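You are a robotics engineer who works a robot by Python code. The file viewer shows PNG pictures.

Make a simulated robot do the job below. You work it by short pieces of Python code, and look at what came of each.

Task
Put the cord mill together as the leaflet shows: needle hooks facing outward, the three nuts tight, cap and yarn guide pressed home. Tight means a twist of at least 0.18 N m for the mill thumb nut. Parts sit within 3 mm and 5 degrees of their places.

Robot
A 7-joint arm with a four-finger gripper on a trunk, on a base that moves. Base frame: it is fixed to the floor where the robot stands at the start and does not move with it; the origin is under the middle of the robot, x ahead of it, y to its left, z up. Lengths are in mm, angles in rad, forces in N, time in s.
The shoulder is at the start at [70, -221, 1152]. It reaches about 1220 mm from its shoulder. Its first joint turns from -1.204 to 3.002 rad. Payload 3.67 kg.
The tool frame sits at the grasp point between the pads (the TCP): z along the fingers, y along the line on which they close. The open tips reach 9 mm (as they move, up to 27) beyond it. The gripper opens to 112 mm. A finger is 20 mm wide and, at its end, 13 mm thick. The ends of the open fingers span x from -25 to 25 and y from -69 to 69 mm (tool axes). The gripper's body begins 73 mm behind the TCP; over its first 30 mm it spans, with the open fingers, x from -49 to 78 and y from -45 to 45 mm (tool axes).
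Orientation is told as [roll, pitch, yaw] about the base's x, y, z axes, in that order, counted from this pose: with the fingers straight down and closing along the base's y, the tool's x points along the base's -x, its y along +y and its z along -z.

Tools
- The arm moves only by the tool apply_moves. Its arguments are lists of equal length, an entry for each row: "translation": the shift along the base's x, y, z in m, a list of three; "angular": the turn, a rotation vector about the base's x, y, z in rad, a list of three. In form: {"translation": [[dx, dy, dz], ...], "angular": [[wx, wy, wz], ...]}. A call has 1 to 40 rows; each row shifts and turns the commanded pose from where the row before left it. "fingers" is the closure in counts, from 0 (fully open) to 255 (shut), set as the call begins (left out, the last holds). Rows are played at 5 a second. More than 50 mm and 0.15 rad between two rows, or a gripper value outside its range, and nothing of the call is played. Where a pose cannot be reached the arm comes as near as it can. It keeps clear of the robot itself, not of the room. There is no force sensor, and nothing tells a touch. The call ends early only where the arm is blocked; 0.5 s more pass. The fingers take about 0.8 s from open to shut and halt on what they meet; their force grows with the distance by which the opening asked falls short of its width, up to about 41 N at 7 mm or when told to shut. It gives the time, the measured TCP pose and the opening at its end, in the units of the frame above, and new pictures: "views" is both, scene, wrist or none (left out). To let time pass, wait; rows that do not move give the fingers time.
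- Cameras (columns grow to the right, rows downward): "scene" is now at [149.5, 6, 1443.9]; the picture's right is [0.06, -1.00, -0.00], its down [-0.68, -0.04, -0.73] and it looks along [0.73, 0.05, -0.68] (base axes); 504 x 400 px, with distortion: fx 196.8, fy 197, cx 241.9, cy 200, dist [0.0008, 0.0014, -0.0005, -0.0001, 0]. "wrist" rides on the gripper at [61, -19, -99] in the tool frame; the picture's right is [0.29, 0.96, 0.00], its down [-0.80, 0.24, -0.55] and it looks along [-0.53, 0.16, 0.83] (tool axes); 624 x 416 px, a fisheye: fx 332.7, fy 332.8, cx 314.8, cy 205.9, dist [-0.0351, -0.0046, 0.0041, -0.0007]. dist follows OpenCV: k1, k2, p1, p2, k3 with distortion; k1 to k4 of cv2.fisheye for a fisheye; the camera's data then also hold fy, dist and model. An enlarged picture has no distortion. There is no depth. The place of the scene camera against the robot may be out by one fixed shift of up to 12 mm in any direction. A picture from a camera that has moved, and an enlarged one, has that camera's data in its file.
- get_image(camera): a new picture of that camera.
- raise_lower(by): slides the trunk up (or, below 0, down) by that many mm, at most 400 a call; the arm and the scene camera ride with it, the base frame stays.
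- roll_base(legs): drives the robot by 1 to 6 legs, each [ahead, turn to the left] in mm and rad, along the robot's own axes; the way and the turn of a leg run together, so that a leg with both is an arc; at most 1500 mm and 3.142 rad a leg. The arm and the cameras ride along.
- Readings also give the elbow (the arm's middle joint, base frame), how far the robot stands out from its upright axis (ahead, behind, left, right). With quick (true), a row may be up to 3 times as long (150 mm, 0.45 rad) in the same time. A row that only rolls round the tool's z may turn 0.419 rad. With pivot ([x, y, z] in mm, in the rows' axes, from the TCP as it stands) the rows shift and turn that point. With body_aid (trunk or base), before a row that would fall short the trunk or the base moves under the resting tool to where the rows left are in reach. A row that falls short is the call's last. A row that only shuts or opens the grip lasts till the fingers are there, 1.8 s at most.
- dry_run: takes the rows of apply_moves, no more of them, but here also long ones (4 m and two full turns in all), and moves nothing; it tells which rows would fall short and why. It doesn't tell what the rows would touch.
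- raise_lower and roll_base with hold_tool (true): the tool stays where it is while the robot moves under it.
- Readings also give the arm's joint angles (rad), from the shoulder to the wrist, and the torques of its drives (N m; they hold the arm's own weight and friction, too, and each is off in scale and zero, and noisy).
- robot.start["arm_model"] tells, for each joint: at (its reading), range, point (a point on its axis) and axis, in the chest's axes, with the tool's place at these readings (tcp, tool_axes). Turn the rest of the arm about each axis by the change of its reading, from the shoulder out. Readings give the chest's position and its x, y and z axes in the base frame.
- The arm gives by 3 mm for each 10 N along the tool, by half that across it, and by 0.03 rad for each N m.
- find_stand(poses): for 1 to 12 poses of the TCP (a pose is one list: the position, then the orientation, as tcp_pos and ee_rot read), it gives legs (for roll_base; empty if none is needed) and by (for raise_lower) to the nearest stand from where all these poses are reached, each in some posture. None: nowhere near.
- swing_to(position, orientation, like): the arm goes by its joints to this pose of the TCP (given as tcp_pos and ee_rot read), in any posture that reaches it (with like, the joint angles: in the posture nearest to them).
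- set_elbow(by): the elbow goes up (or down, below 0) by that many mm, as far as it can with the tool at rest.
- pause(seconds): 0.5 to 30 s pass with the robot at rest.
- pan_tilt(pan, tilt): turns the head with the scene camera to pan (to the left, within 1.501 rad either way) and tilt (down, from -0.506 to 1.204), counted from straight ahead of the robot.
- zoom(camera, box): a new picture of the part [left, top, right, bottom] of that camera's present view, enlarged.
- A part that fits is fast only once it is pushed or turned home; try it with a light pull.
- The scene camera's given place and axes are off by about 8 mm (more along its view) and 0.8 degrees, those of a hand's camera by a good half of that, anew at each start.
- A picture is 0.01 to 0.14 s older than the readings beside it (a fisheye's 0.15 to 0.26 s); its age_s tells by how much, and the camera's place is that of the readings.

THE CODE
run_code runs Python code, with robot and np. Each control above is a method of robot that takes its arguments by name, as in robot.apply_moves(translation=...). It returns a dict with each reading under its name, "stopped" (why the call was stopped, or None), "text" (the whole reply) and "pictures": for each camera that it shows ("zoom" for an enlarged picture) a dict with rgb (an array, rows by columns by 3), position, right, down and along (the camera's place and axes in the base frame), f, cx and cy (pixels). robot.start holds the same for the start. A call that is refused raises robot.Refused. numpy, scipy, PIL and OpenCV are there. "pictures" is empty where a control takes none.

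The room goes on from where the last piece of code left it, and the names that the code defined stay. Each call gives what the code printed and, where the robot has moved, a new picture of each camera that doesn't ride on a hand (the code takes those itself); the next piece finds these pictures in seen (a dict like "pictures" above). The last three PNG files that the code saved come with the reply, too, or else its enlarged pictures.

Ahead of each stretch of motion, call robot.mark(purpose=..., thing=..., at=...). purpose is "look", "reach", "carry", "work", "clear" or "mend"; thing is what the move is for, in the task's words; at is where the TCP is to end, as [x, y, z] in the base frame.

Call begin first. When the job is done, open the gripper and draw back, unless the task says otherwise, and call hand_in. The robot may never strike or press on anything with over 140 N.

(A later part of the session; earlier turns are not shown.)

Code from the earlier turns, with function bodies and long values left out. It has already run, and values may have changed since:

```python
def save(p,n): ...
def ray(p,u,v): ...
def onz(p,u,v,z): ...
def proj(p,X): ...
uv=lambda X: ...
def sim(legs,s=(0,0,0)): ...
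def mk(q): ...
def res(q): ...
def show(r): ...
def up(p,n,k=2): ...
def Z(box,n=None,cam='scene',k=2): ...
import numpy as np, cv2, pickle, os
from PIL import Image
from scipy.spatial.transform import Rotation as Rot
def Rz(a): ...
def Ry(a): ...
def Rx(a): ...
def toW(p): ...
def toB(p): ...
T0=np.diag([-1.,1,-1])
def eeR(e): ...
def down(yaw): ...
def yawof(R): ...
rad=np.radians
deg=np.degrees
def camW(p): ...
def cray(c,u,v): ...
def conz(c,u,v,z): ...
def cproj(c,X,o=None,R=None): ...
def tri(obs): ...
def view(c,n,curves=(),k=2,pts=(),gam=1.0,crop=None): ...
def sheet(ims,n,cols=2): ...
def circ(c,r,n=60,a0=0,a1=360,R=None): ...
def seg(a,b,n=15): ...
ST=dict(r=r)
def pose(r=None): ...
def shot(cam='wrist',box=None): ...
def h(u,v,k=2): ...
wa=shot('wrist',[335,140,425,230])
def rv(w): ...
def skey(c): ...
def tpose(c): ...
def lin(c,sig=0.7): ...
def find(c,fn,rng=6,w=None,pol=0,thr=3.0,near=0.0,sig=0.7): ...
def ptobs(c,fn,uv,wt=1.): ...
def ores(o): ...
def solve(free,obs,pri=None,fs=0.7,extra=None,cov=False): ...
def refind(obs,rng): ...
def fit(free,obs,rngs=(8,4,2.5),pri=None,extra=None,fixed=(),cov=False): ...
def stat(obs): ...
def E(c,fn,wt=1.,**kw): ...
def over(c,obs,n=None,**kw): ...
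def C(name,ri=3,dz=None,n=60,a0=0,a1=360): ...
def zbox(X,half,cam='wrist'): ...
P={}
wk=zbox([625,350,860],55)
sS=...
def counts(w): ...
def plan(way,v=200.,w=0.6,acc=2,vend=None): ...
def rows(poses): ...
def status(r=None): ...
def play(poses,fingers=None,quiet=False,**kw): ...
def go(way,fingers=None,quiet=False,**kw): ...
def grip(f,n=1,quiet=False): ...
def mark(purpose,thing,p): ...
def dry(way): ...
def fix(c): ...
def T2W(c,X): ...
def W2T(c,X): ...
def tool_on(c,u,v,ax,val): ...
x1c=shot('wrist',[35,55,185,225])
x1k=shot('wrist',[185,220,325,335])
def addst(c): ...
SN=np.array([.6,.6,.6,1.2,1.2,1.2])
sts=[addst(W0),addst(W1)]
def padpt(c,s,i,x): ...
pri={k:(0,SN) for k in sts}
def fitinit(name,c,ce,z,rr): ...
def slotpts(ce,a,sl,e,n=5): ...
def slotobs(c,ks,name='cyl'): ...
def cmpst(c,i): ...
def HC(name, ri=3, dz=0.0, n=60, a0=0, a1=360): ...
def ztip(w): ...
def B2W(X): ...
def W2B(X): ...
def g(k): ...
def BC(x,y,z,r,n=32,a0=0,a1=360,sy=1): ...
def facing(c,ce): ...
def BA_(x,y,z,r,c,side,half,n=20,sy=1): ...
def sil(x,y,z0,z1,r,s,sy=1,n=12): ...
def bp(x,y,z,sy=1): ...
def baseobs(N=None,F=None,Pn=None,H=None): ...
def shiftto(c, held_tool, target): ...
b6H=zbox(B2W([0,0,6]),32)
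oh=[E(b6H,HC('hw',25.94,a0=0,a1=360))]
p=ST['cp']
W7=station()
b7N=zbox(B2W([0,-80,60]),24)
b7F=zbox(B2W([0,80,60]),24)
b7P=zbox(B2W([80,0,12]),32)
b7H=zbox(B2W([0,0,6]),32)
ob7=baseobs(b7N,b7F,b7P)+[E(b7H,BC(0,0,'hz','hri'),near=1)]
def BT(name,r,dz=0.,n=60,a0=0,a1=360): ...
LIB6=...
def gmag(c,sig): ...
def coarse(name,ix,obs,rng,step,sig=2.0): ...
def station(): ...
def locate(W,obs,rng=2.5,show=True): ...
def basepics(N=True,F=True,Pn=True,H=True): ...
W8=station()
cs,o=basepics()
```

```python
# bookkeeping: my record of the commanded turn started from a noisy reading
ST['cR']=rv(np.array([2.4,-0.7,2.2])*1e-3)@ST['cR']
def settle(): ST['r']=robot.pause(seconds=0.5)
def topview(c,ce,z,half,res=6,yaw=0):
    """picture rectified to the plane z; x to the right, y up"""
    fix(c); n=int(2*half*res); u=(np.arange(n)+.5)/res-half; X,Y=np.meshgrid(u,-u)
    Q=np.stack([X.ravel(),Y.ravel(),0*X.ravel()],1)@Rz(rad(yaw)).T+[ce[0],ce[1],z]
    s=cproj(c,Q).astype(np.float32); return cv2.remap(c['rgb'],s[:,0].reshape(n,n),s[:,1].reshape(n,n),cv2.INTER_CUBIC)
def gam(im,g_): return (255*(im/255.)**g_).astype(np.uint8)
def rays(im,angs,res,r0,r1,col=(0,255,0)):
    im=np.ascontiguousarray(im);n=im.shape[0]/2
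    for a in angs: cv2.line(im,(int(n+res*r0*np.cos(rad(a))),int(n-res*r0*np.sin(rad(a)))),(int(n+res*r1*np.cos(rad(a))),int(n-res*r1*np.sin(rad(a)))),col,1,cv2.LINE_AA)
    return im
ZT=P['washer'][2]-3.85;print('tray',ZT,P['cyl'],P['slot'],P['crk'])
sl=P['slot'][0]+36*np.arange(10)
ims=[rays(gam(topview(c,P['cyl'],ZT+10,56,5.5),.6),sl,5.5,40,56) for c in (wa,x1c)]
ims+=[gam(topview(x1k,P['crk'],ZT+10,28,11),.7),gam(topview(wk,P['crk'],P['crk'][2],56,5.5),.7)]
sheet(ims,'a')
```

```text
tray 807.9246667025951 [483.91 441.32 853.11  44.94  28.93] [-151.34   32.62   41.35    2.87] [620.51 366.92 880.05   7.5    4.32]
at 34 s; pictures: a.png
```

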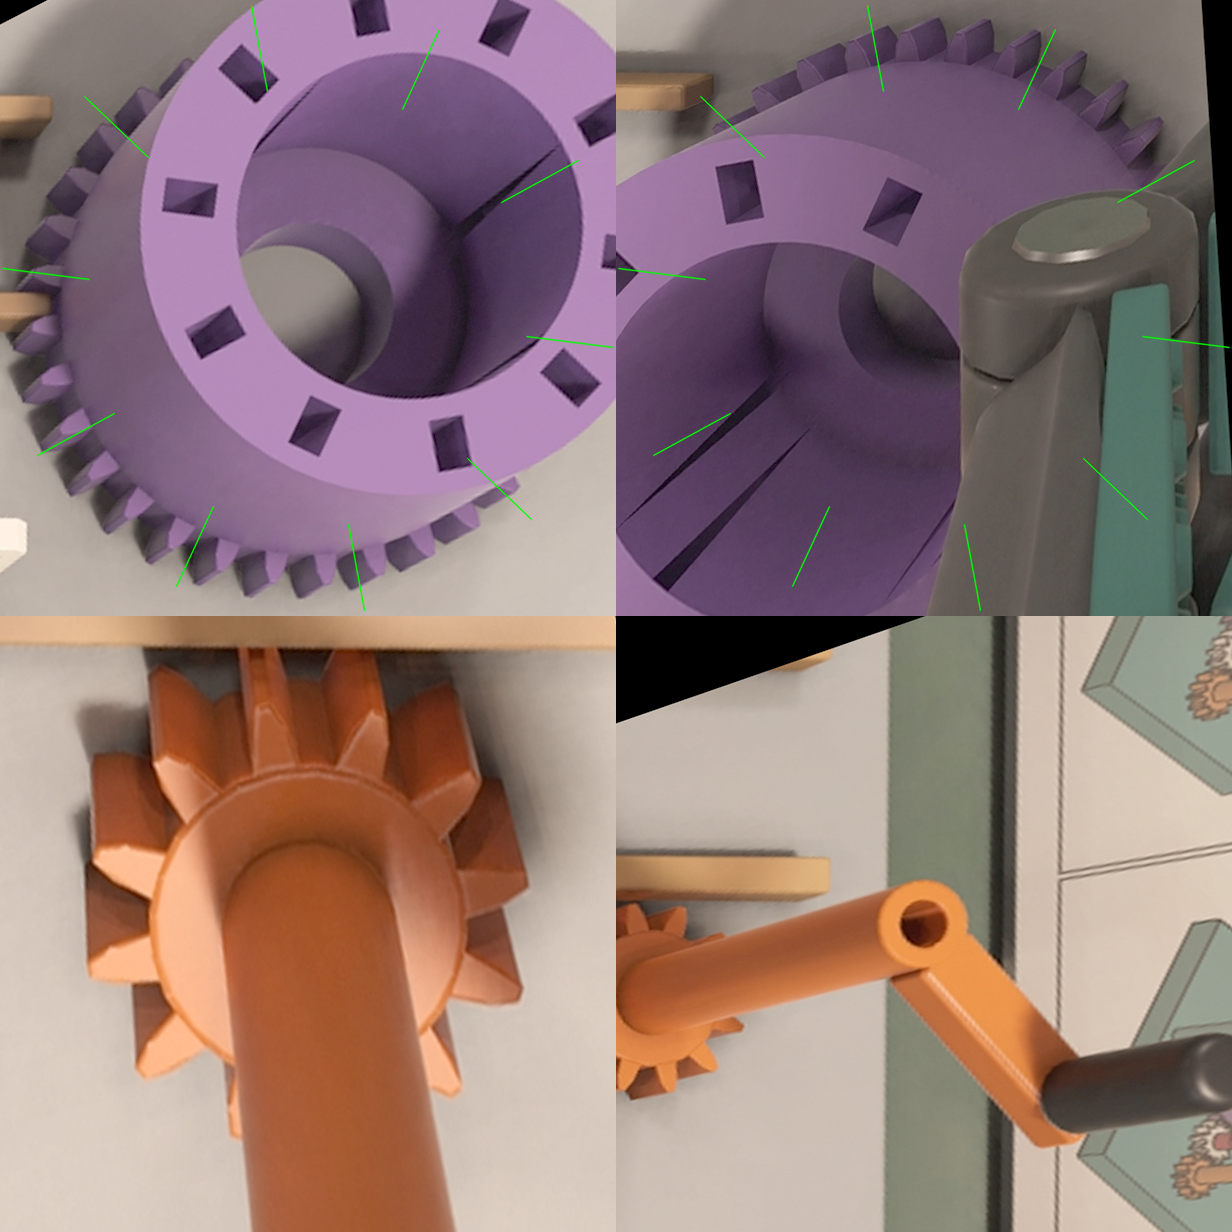

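```python
GT=([0,67.4,112],[255,100,0])
ST['off']=np.array([0.2,0.2,0.3])
tg=np.array([P['cyl'][0],P['cyl'][1],P['cyl'][2]-22+ztip(89.3)])-ST['off'];print(tg)
mark('reach','needle cylinder',tg)
go([([608,-190,950],None,160),([490,410,945],down(rad(-91)),240),(tg+[0,0,50],None,150),(tg,None,80)],fingers=counts(104),quiet=True);settle();status()
W9=station();c9=zbox(P['cyl'][:3],56)
o9=[E(c9,C('cyl',3,n=80)),E(c9,C('cyl',4))]+slotobs(c9,range(10))
locate(W9,o9);print('cyl in tool',W2T(W9,P['cyl'][:3]))
sheet([over(c9,o9,k=1),view(W9,None,k=1)],'a')
```

```text
[483.71 441.12 850.38]
t 39.8 p [484.47 441.54 854.7 ] yaw -90.9 err [0.76 0.42 4.32] mrad [ -4.2 -11.9   1. ] w 105.7 j [1.651, -0.33, 1.361, 1.491, 1.656, 1.349, 0.246] tq [34.21, 1.69, 17.21, -0.11, 0.18, -0.16, -0.2] 
loc n39.8 vis-cmd [-1.78 -0.91  2.43] [-2.14 -5.91  0.39] pts 42 res 0.92 max 1.49
cyl in tool [ 1.15  1.97 -0.28]
at 40 s; pictures: scene, a.png
```

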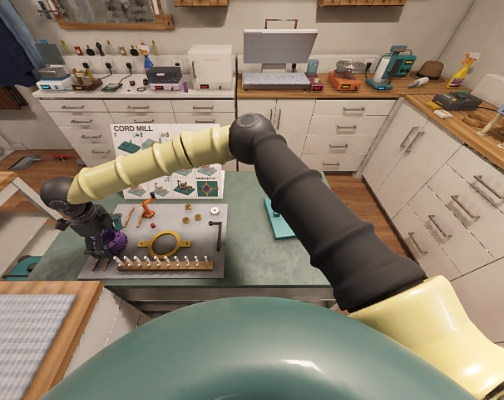

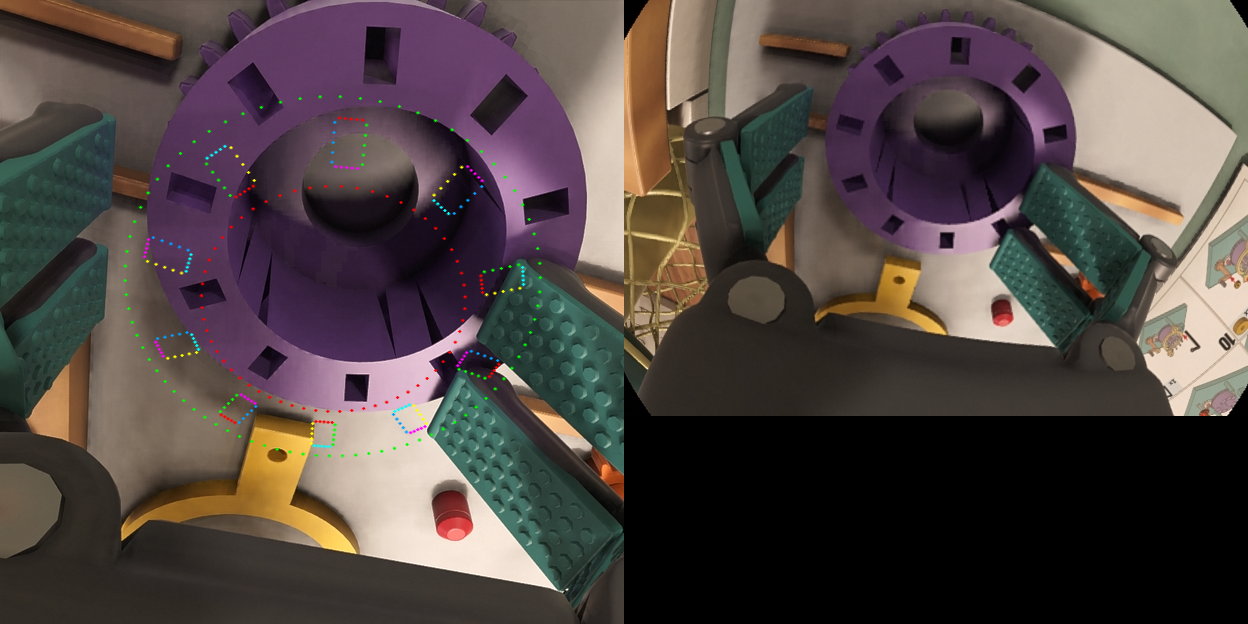

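```python
k=skey(W9);P[k]=np.zeros(6)
def TC(name,r,dz=0.,n=60,a0=0,a1=360): return lambda c:circ([0,0,dz],g(r),n,a0,a1)@rv(np.r_[P[name][3:5],0]*1e-3).T+P[name][:3]
P['cy2']=np.r_[conz(fix(c9),367,222,853),0,0]
mo=[ptobs(c9,lambda c,a=a:circ([0,0,0],37,1,a+P['tmp'][0],a+P['tmp'][0]+1)[0]@rv(np.r_[P['cy2'][3:5],0]*1e-3).T+P['cy2'][:3],uv_) for a,uv_ in [(0,(382,55)),(-36,(499,104)),(-72,(546,205)),(36,(254,92)),(72,(191,192)),(108,(203,294)),(144,(267,362)),(180,(356,388))]]
P['tmp']=np.array([100.])
solve(['cy2','tmp'],mo,fs=3);print(P['cy2'],P['tmp'],stat(mo))
o=[E(c9,TC('cy2',44.94,a0=20,a1=300)),E(c9,TC('cy2',28.93))]
print(fit(['cy2'],o,(6,3,2)),P['cy2'],'in tool',W2T(W9,P['cy2'][:3]))
s9=zbox([490,445,850],100,'scene');c9R=shot('wrist',[350,120,500,300])
over(c9,o,'a',gam=.7);view(s9,'b',gam=.7);view(c9R,'c',k=1.5,gam=.7)
```

```text
[489.46 458.36 853.41  -3.36   0.83] [103.04] [(2, 0.58), (2, 0.15), (2, 0.29), (2, 1.25), (2, 0.3), (2, 0.55), (2, 0.25), (2, 0.39)]
[(55, 0.13), (59, 0.08)] [489.48 458.14 853.25  -1.39   1.11] in tool [16.68  4.72  1.44]
at 40 s; pictures: a.png, b.png, c.png
```

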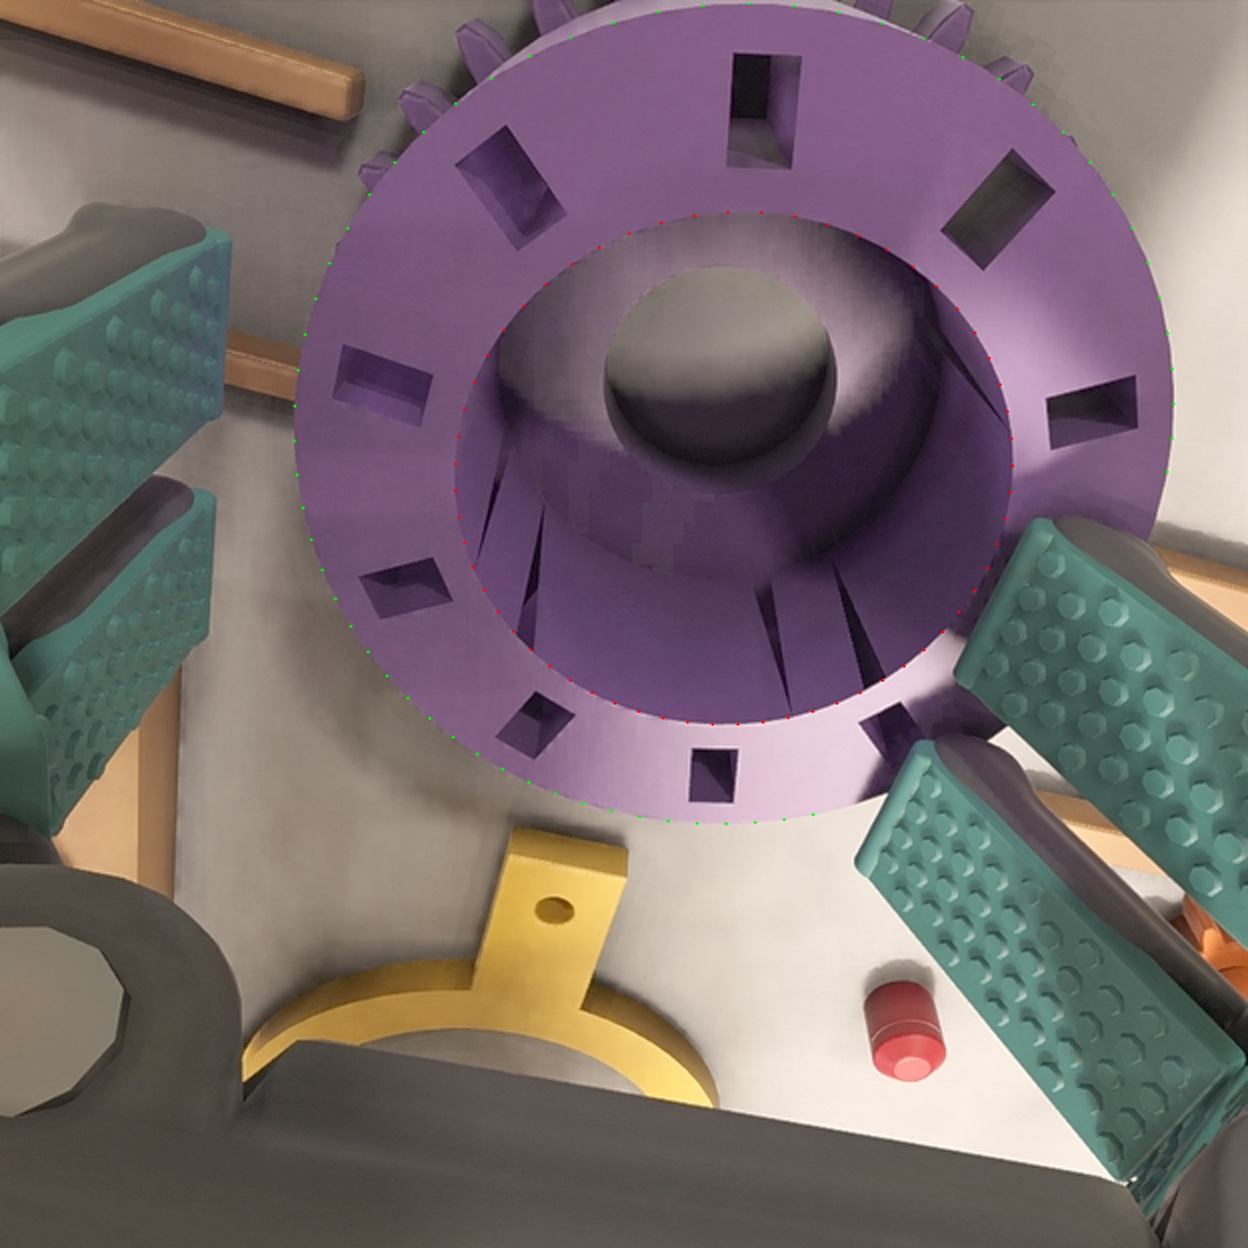

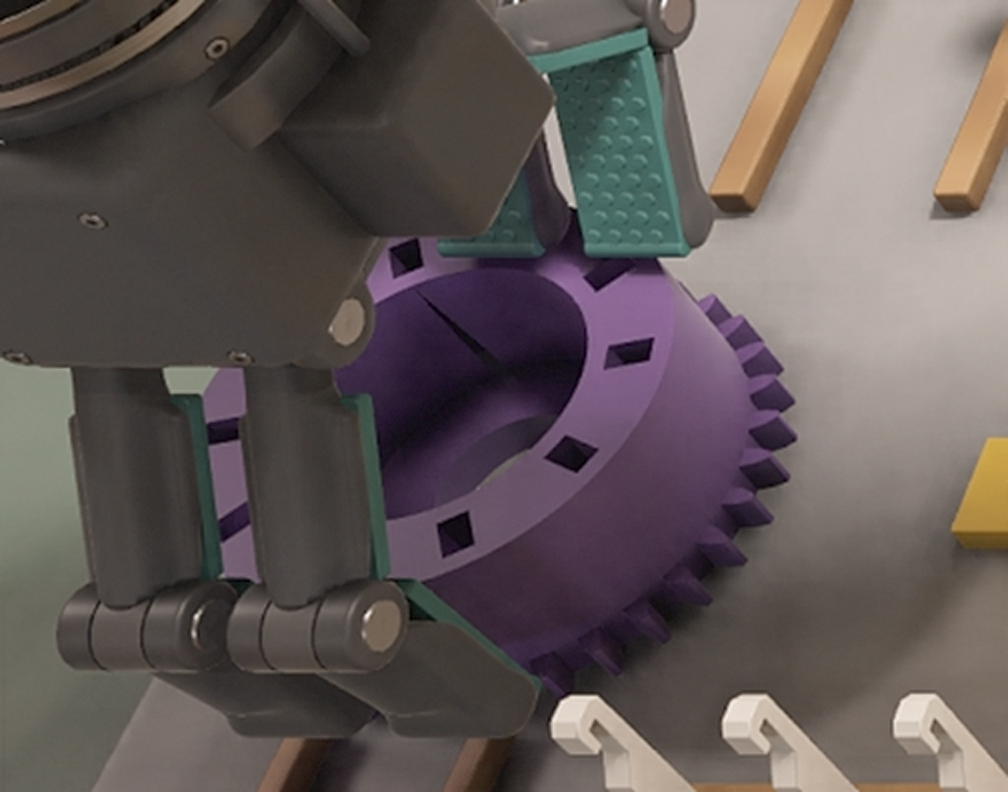

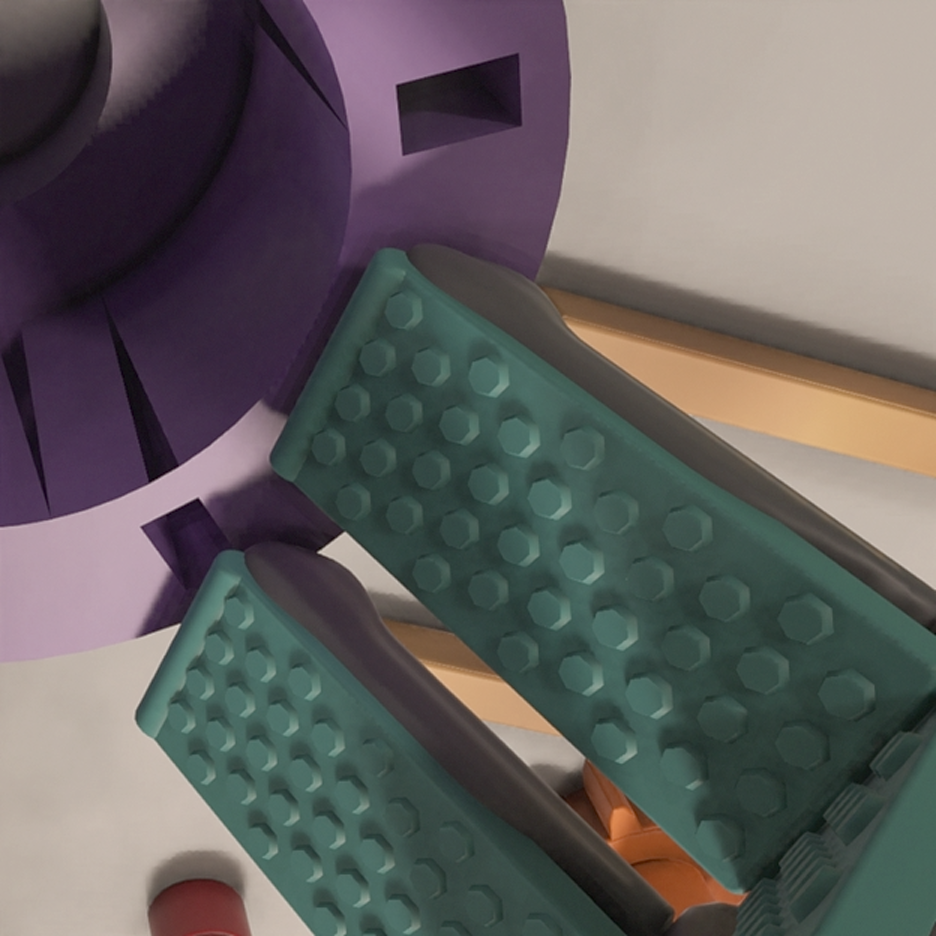

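```python
print(ST['r']['text'])
mark('mend','needle cylinder',ST['cp']+[0,0,35])
go([(ST['cp']+[0,0,35],None,50)],quiet=True);settle();status()
W10=station();c10=zbox(P['cy2'][:3],58);r10=zbox([489,340,813],45)
o=[E(c10,TC('cy2',44.94)),E(c10,TC('cy2',28.93))]
print(coarse('cy2',[0,1],o,14,.4));print(fit([('cy2',[0,1,2])],o,(4,2)),P['cy2'])
sheet([over(c10,o,k=1,gam=.7),view(r10,None,k=1),view(W10,None,k=1),view(fix(sS['cyl2']),None,[C('cyl',3)(None)],k=1)],'a')
```

```text
time_s: 39.8
tcp_pos: [1312.2, 302.8, 854.7]
ee_rot: [0.012, -0.004, -2.89]
grip_width: 105.7
joint angles: [1.651, -0.33, 1.361, 1.491, 1.656, 1.349, 0.246]
joint torques: [34.21, 1.69, 17.21, -0.11, 0.18, -0.16, -0.2]
elbow: [880.0, 117.4, 1181.3]
trunk travel left (down, up): [-600.0, 240.0]
robot x, y, heading: [758.1, 653.0, -1.302]
stands out: [629.0, 280.0, 532.0, 307.0]
chest position: [758.3, 650.7, 1149.8]
chest axes: [[0.2616, -0.9652, 0.0], [0.9652, 0.2616, 0.0003], [-0.0003, -0.0001, 1.0]]
head pan, tilt: [0.0, 0.85]
t 42.6 p [483.98 440.53 886.2 ] yaw -91.0 err [ 0.28 -0.59  0.82] mrad [-3.  -0.9 -0. ] w 103.7 j [1.681, -0.319, 1.4, 1.497, 1.689, 1.377, 0.239] tq [39.47, 3.95, 20.42, -2.35, -0.29, -0.01, 0.0] 
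[-0.4  0.4]
[(59, 0.09), (58, 0.09)] [489.17 458.37 853.09  -1.39   1.11]
at 43 s; pictures: scene, a.png
```

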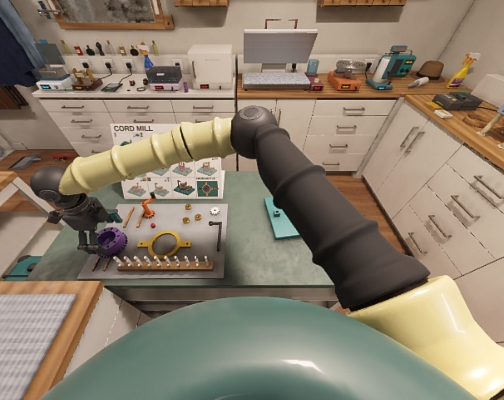

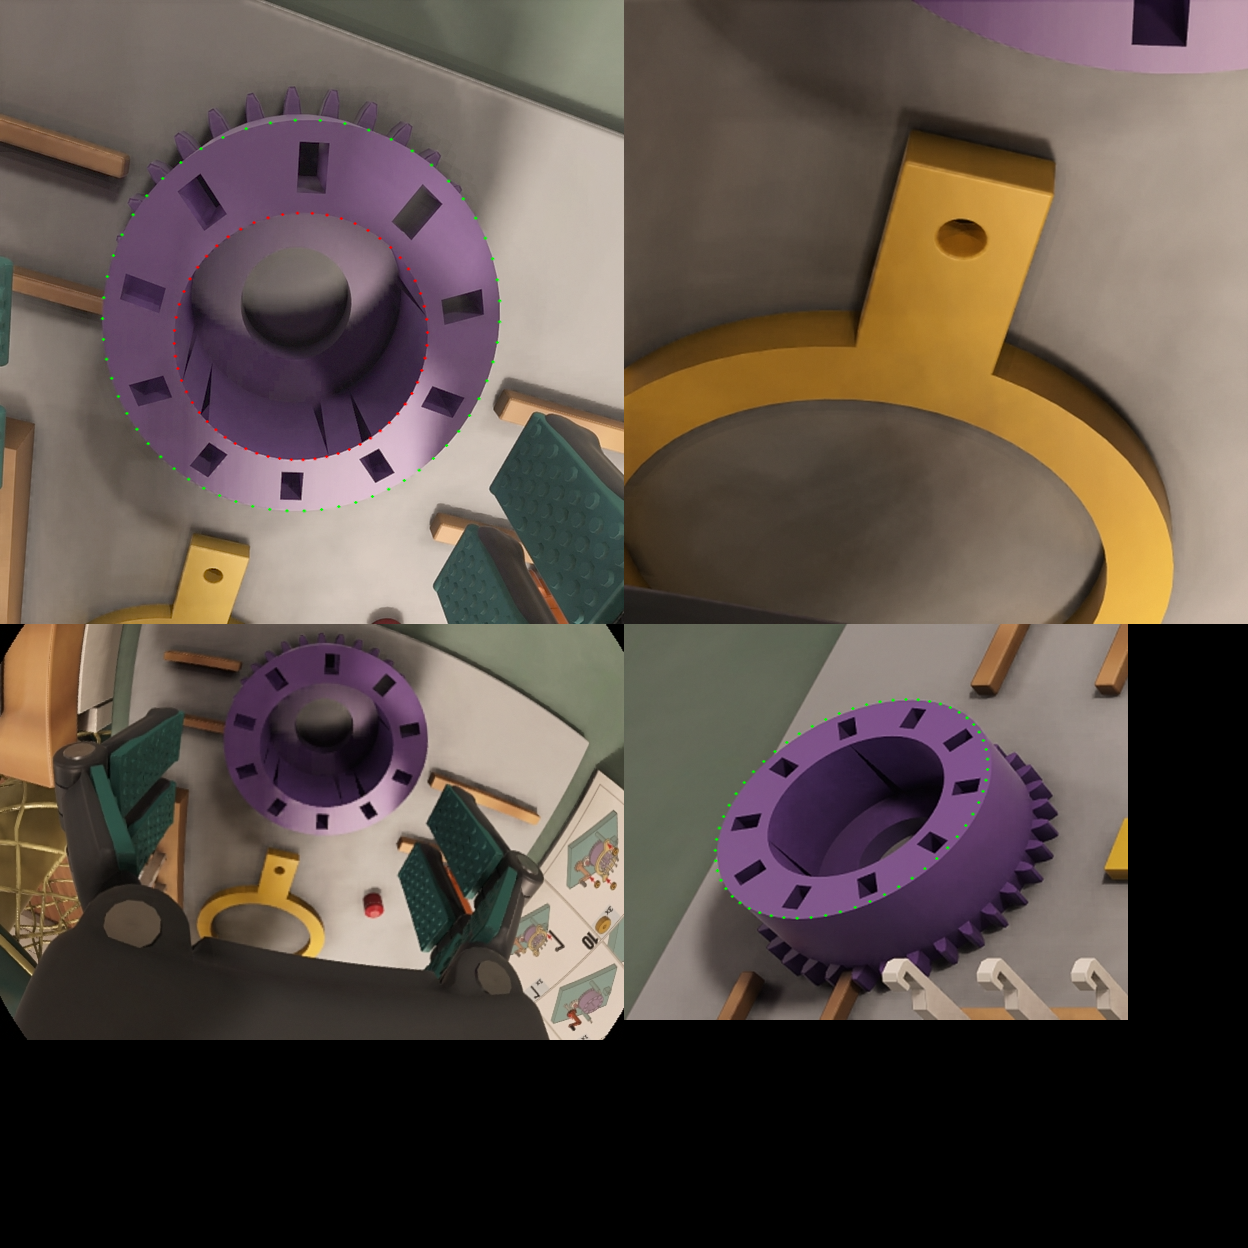

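```python
sv=(ST['cp'].copy(),ST['cR'].copy());ST['cp'],ST['cR']=W8['cp'].copy(),W8['cR'].copy()
pl=plan([([608,-190,950],None,160),([490,410,945],down(rad(-91)),240),(tg+[0,0,50],None,150),(tg,None,80)]);ST['cp'],ST['cR']=sv
print(np.array([a[0] for a in pl])[-10:],len(pl))
P['cyl'][:3]=P['cy2'][:3];P['slot'][0]+=2.4
o10=[E(c10,C('cyl',3,n=80)),E(c10,C('cyl',4))]+slotobs(c10,range(10))
print(fit([('cyl',[0,1,2]),('slot',[0])],o10,(4,2))[:4],P['cyl'],P['slot'])
tg=np.array([P['cyl'][0],P['cyl'][1],P['cyl'][2]-22+ztip(89.3)])-ST['off']
mark('reach','needle cylinder',tg)
go([(tg+[0,0,27],None,40)],quiet=True);settle()
W11=station();c11=zbox(P['cyl'][:3],58)
o11=[E(c11,C('cyl',3,n=80)),E(c11,C('cyl',4))]+slotobs(c11,range(10))
locate(W11,o11);e=W2T(W11,P['cyl'][:3]);print('cyl in tool',e)
if np.hypot(*e[:2])<2:
    d=T2W(W11,[e[0],e[1],0])-T2W(W11,[0,0,0]);tg=tg+d
    go([(tg,None,45)]);grip(counts(80));settle();status()
    W12=station();c12=zbox(P['cyl'][:3],58);view(c12,'a',gam=.7)
```

```text
[[516.76 273.92 946.13]
 [507.66 320.18 945.75]
 [498.62 366.19 945.16]
 [491.27 403.39 937.53]
 [486.5  427.31 919.79]
 [484.37 437.87 898.85]
 [483.71 441.12 881.53]
 [483.71 441.12 865.88]
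 [483.71 441.12 854.7 ]
 [483.71 441.12 850.38]] 22
[(78, 0.13), (58, 0.12), (5, 0.15), (5, 0.12)] [489.17 458.35 853.1   44.94  28.93] [-148.94   32.62   41.35    2.87]
loc n44.4 vis-cmd [-0.2  -0.4   0.88] [-2.13 -0.98 -0.09] pts 327 res 0.11 max 0.30
cyl in tool [ 0.66  0.36 25.15]
t 45.9 p [489.37 459.38 852.5 ] yaw -91.0 err [0.03 0.57 2.12] mrad [-4.  -0.9 -0. ] w 103.7 j [1.641, -0.358, 1.361, 1.433, 1.669, 1.351, 0.216] tq [38.77, 4.3, 19.99, 0.01, -0.25, 0.03, 0.03] 
t 46.5 p [489.49 459.45 852.8 ] yaw -91.0 err [0.15 0.64 2.42] mrad [-4.   0.1 -0.1] w 89.5 j [1.641, -0.358, 1.361, 1.431, 1.669, 1.353, 0.215] tq [37.27, 3.44, 17.91, -0.69, -0.07, 0.16, -0.13] 
t 47.0 p [489.49 459.45 852.8 ] yaw -91.0 err [0.15 0.64 2.42] mrad [-4.   0.1 -0.1] w 89.5 j [1.641, -0.358, 1.361, 1.431, 1.669, 1.353, 0.215] tq [38.72, 2.94, 19.34, 0.29, -0.21, 0.3, -0.2]
at 47 s; pictures: scene, a.png
```

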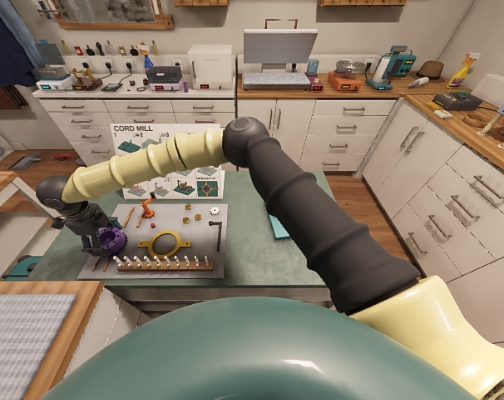

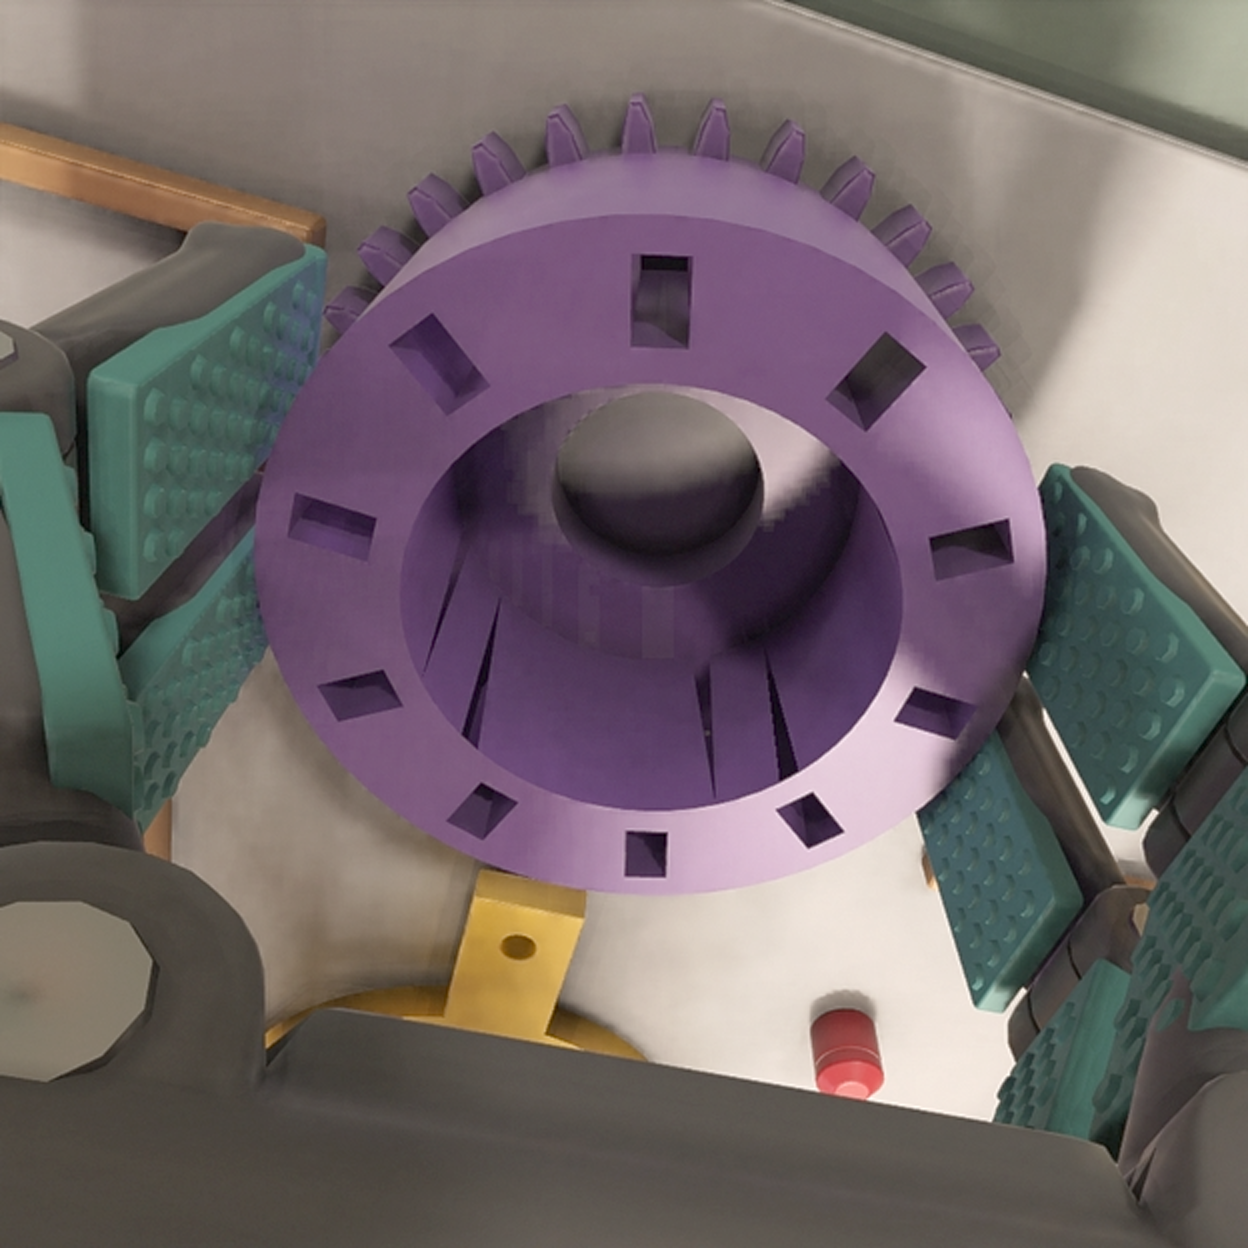

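```python
LIB7=r'''
# a part in the hand: P[name]=[x,y,z,tx,ty,yaw]; part axes: z up (= tool -z), yaw (deg) counted from the tool's -x as seen from above
def PR(name): return rv(np.r_[P[name][3:5],0]*1e-3)@T0@Rz(rad(P[name][5]))
def H2T(name,X): return np.array(X,float)@PR(name).T+P[name][:3]
def HP(name,pts): return lambda c: T2W(c,H2T(name,pts() if callable(pts) else pts))
def inplate(c,name,X=(0,0,0)):
    R=Rz(rad(P['B'][3])).T@tpose(c)[1]@PR(name)
    return W2B(T2W(c,H2T(name,X))), R[:2,2]*1e3, deg(np.arctan2(R[1,0],R[0,0]))
def aim(c,name,X,target,yaw=None,level=True,gain=1.):
    """commanded pose that takes point X of the held part to target (plate frame), part upright with this yaw"""
    p,Rt=tpose(c); Rp=Rt@PR(name)
    if yaw is None: yaw=deg(np.arctan2(Rp[1,0],Rp[0,0]))-P['B'][3]
    Rg=Rz(rad(yaw+P['B'][3])); dR=Rg@Rp.T
    if not level: dR=Rz(Rot.from_matrix(dR).as_rotvec()[2])
    pn=B2W(target)-dR@Rt@H2T(name,X)
    return c['cp']+(pn-p)*gain, dR@c['cR']
'''
open('lib7.py','w').write(LIB7);exec(LIB7)
a_t=P['slot'][0]+180   # the slot that lines up with a tooth
P['hc']=np.r_[W2T(W12,P['cyl'][:3]),0,0,a_t-deg(yawof(W12['Rt']))]
def cylobs(c,name='hc'):
    return [E(c,HP(name,circ([0,0,0],44.94,80))),E(c,HP(name,circ([0,0,0],28.93,60)))]+[E(c,HP(name,slotpts(np.zeros(3),36*k,P['slot'][1:],e)),thr=5) for k in range(10) for e in range(4)]
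oc12=cylobs(c12);print(coarse('hc',[0,1,2],oc12,2.5,.25));print(fit(['hc'],oc12,(4,2))[:4],P['hc'])
P['bore']=np.array([15.3,-35.,-45.]);P['tooth']=np.array([0.,51.,-35.])
ob_=[E(c12,HP('hc',lambda:circ([0,0,P['bore'][1]],P['bore'][0],40)),near=1)]
print(fit([('bore',[0,1])],ob_,(8,4,2)),P['bore'])
ob_+=[E(c12,HP('hc',lambda:circ([0,0,P['bore'][2]],P['bore'][0],20,90,200)),near=1)]
print(fit([('bore',[2])],ob_[1:],(8,4,2)),P['bore'])
tt=np.array([[51*np.cos(rad(11.25*k)),51*np.sin(rad(11.25*k)),-35] for k in range(32)])
view(c12,'a',[o['fn'](c12) for o in oc12[:2]+ob_]+[HP('hc',tt)(c12),HP('hc',seg([33,0,0],[41,0,0]))(c12)],gam=.7)
```

```text
[0.75 0.5  0.5 ]
[(79, 0.12), (60, 0.09), (5, 0.03), (5, 0.01)] [ -0.04   0.26  -1.26   2.86   2.49 122.11]
[(30, 0.11)] [ 15.34 -35.05 -45.  ]
[(11, 0.48)] [ 15.34 -35.05 -38.33]
at 47 s; pictures: a.png
```

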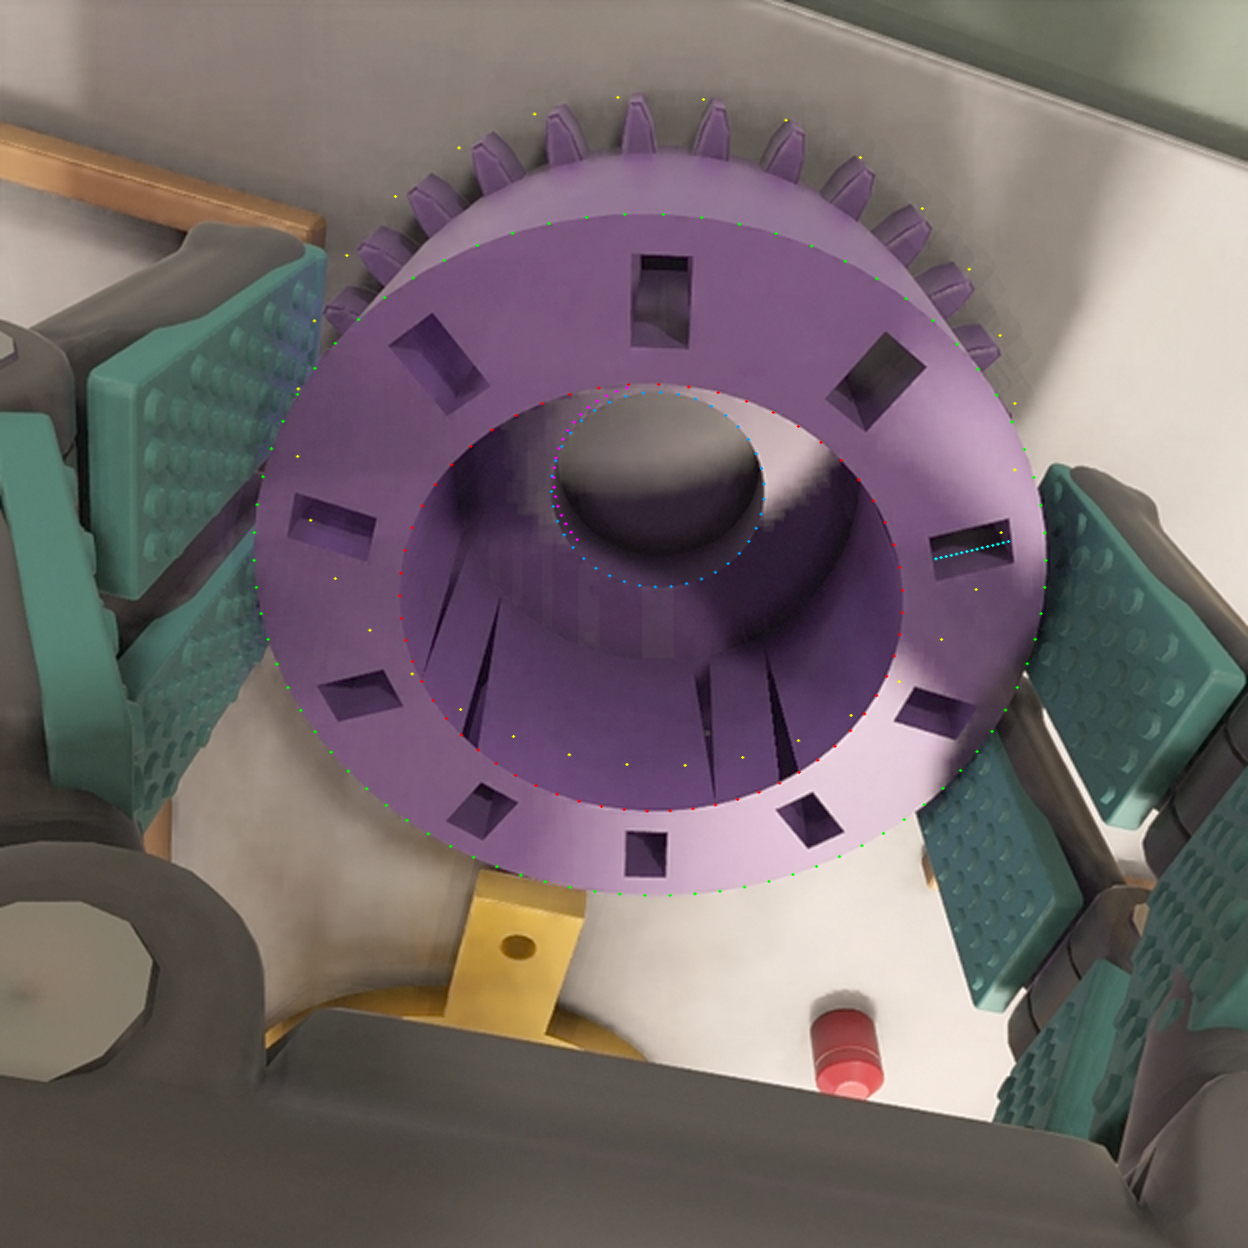

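```python
P['tooth']=np.array([-2.25,2.0,1.0,50.])   # phase, half width at r=46.3 and at r=49.3, tip radius
def flank(k,s): return lambda: seg([46.3,s*P['tooth'][1],-35],[49.3,s*P['tooth'][2],-35],5)@Rz(rad(11.25*k+P['tooth'][0])).T
ks=range(4,10)
ot=[E(c12,HP('hc',flank(k,s)),near=1) for k in ks for s in (1,-1)]
print(fit([('tooth',[0,1,2])],ot,(3,2)),P['tooth'])
im=topview(c12,T2W(W12,P['hc'][:3]),T2W(W12,H2T('hc',[0,0,-35]))[2],56,10,yaw=deg(yawof(tpose(W12)[1]))+P['hc'][5])
Image.fromarray(rays(gam(im,.7),11.25*np.arange(32)+P['tooth'][0],10,50,54)[:450]).save('a.png')
over(c12,ot,'b',k=4,crop=(160,30,500,190),gam=.7)
```

```text
[(5, 0.15), (5, 0.16), (5, 0.29), (5, 0.42), (5, 0.33), (5, 0.69), (5, 0.1), (4, 0.43), (5, 0.23), (5, 0.53), (5, 0.37), (4, 0.98)] [-2.35  1.85  1.04 50.  ]
at 47 s; pictures: a.png, b.png
```

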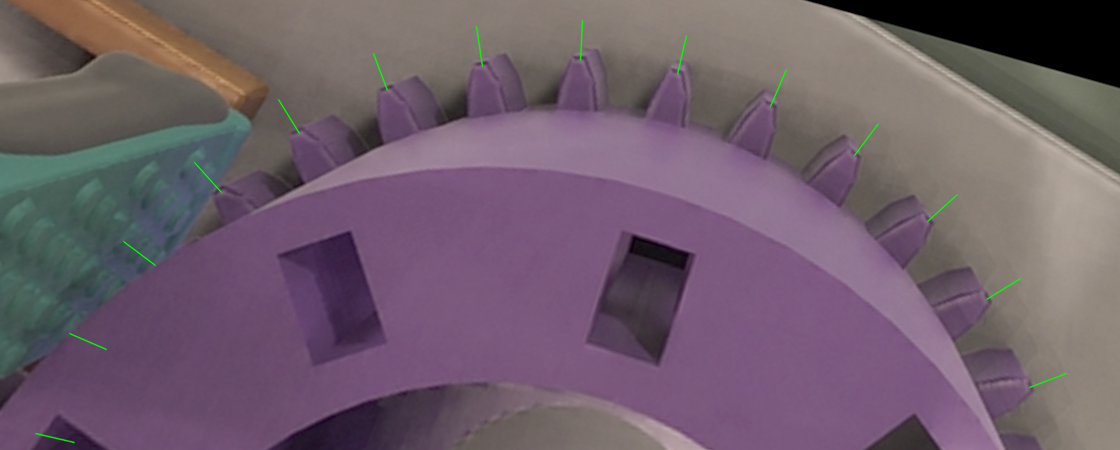

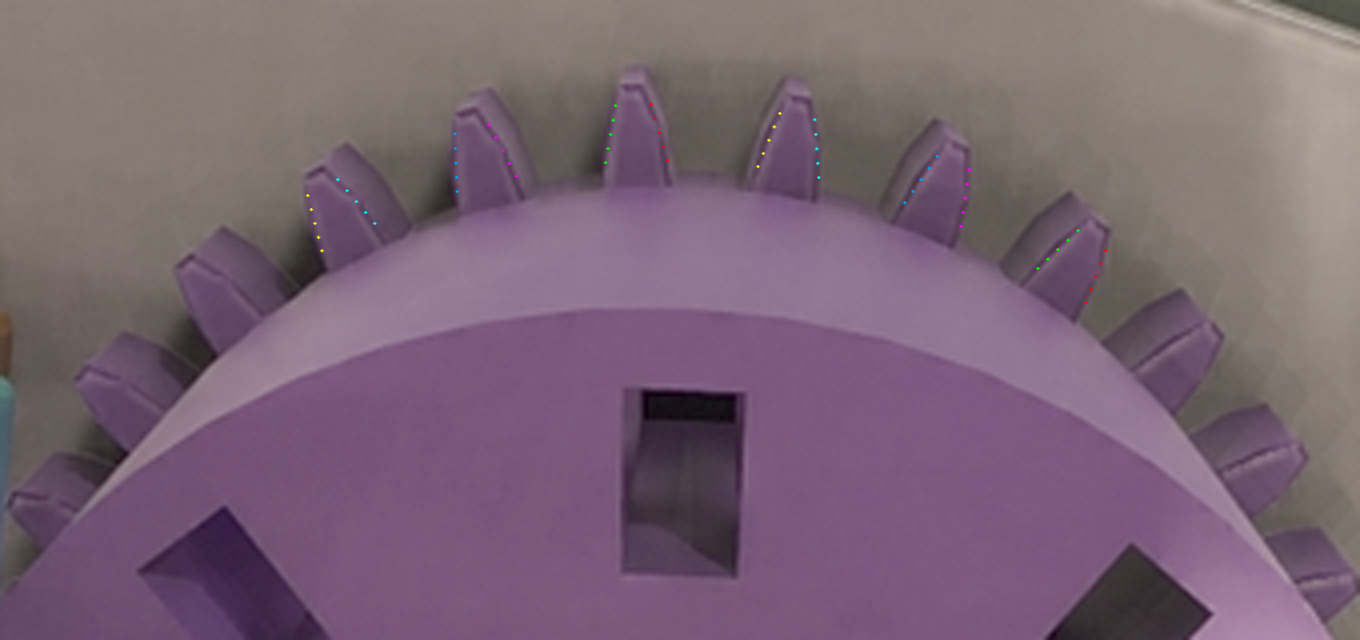

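```python
P['hc'][5]-=36;P['tooth'][0]=0
ph,Rh=aim(W12,'hc',[0,0,-45],[0,0,85],yaw=180);print(ph,deg(yawof(Rh)))
if abs(deg(yawof(Rh))+168.6)>5: ph,Rh=aim(W12,'hc',[0,0,-45],[0,0,85],yaw=0);print(ph,deg(yawof(Rh)))
ph=ph+(tpose(W12)[0]-W12['cp'])-ST['off']
mark('carry','needle cylinder',[613.5,-216.6,871])
p=ST['cp']
go([(p+[0,0,30],None,80),([500,440,975],None,150),([606,-180,980],Rh,190),(ph,None,90)],acc=3,quiet=True);settle();status()
W13=station();c13=zbox(T2W(W13,P['hc'][:3]),56)
oc13=cylobs(c13);print(fit(['hc'],oc13,(5,2))[:4],P['hc'])
view(W13,'a',[BC(0,'py','sz',3,12,sy=s)(W13) for s in (1,-1)]+[BC('shx',0,4,8,12)(W13),BC('ix',0,4,8,12)(W13),BC(0,0,18.5,11,12)(W13)],gam=.7)
```

```text
[ 613.34 -217.21  951.55] 11.431205681884204
[ 613.32 -216.68  951.55] -168.5687943181158
t 54.1 p [ 615.4  -216.24  953.7 ] yaw -168.6 err [2.1  0.31 1.51] mrad [-4.6  1.6 -0.4] w 89.5 j [1.862, 0.969, 1.276, 2.145, 1.677, 1.445, 0.944] tq [35.04, -4.93, 19.16, -0.19, -0.37, 0.1, 0.0] 
[(75, 0.11), (47, 0.1), (5, 0.07), (5, 0.14)] [-0.05  0.25 -1.23  2.35  2.75 86.13]
at 54 s; pictures: scene, a.png
```

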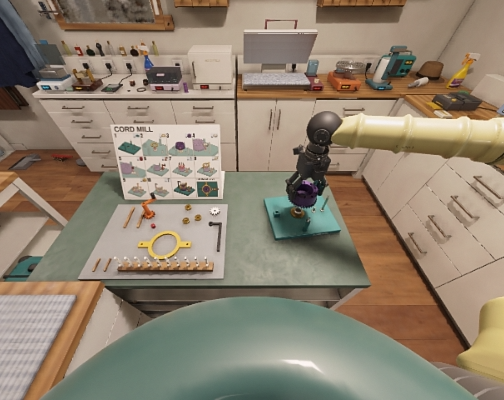

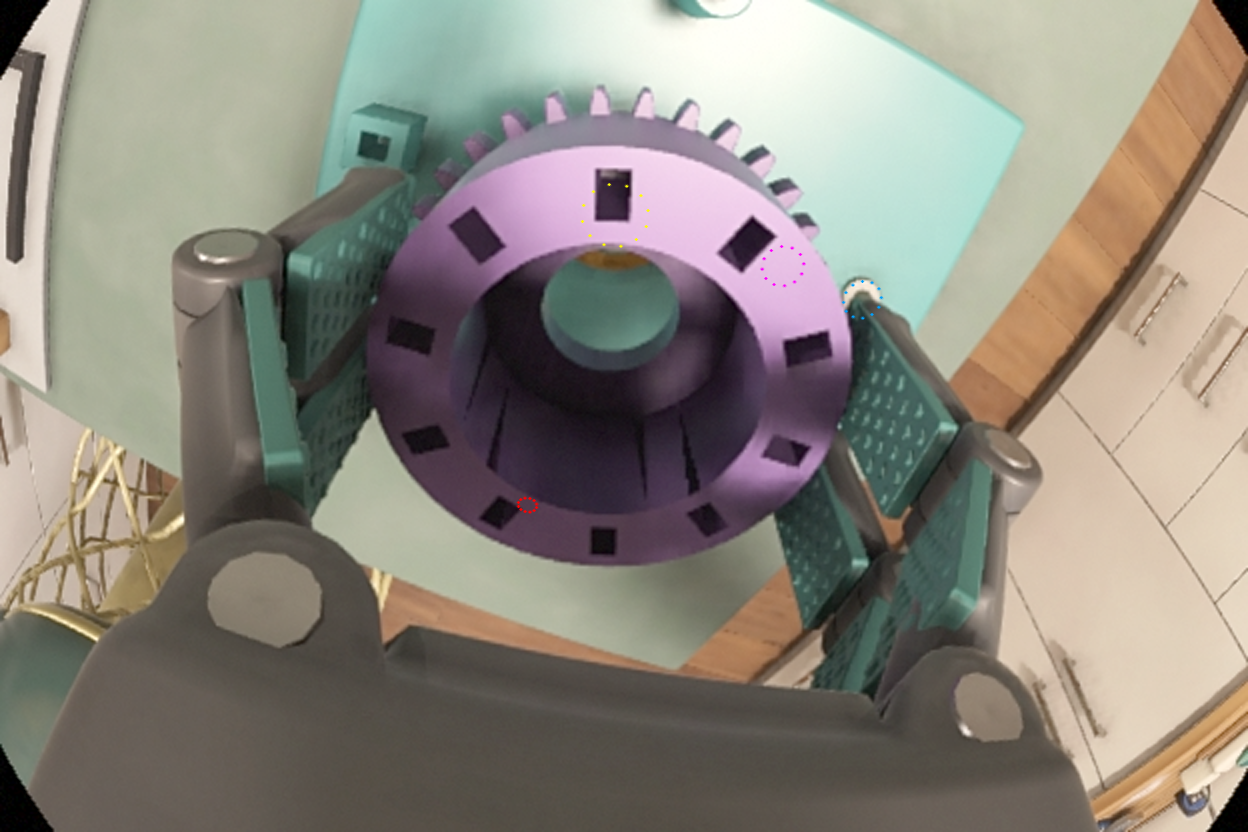

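```python
d13S=shot('wrist',[160,40,225,105]);d13F=shot('wrist',[320,0,390,40]);d13C=shot('wrist',[405,125,455,175]);d13E=shot('wrist',[390,0,530,190]);d13H=shot('wrist',[265,115,345,190]);d13G=shot('wrist',[140,0,220,110])
o13=[E(d13F,BA_(0,'py','pz','pr',d13F,0,60)),E(d13C,BA_('shx',0,'cz','cr',d13C,0,110)),E(d13H,BA_(-.26,0,3.85,25.94,d13H,180,22))]
locate(W13,o13,3)
sheet([over(c,o13,k=1,gam=.8) for c in (d13S,d13F,d13C,d13E,d13H,d13G)],'a',3)
```

```text
loc n54.1 vis-cmd [0.78 0.92 1.04] [-2.74  0.66  0.07] pts 49 res 0.33 max 1.03
at 54 s; pictures: a.png
```

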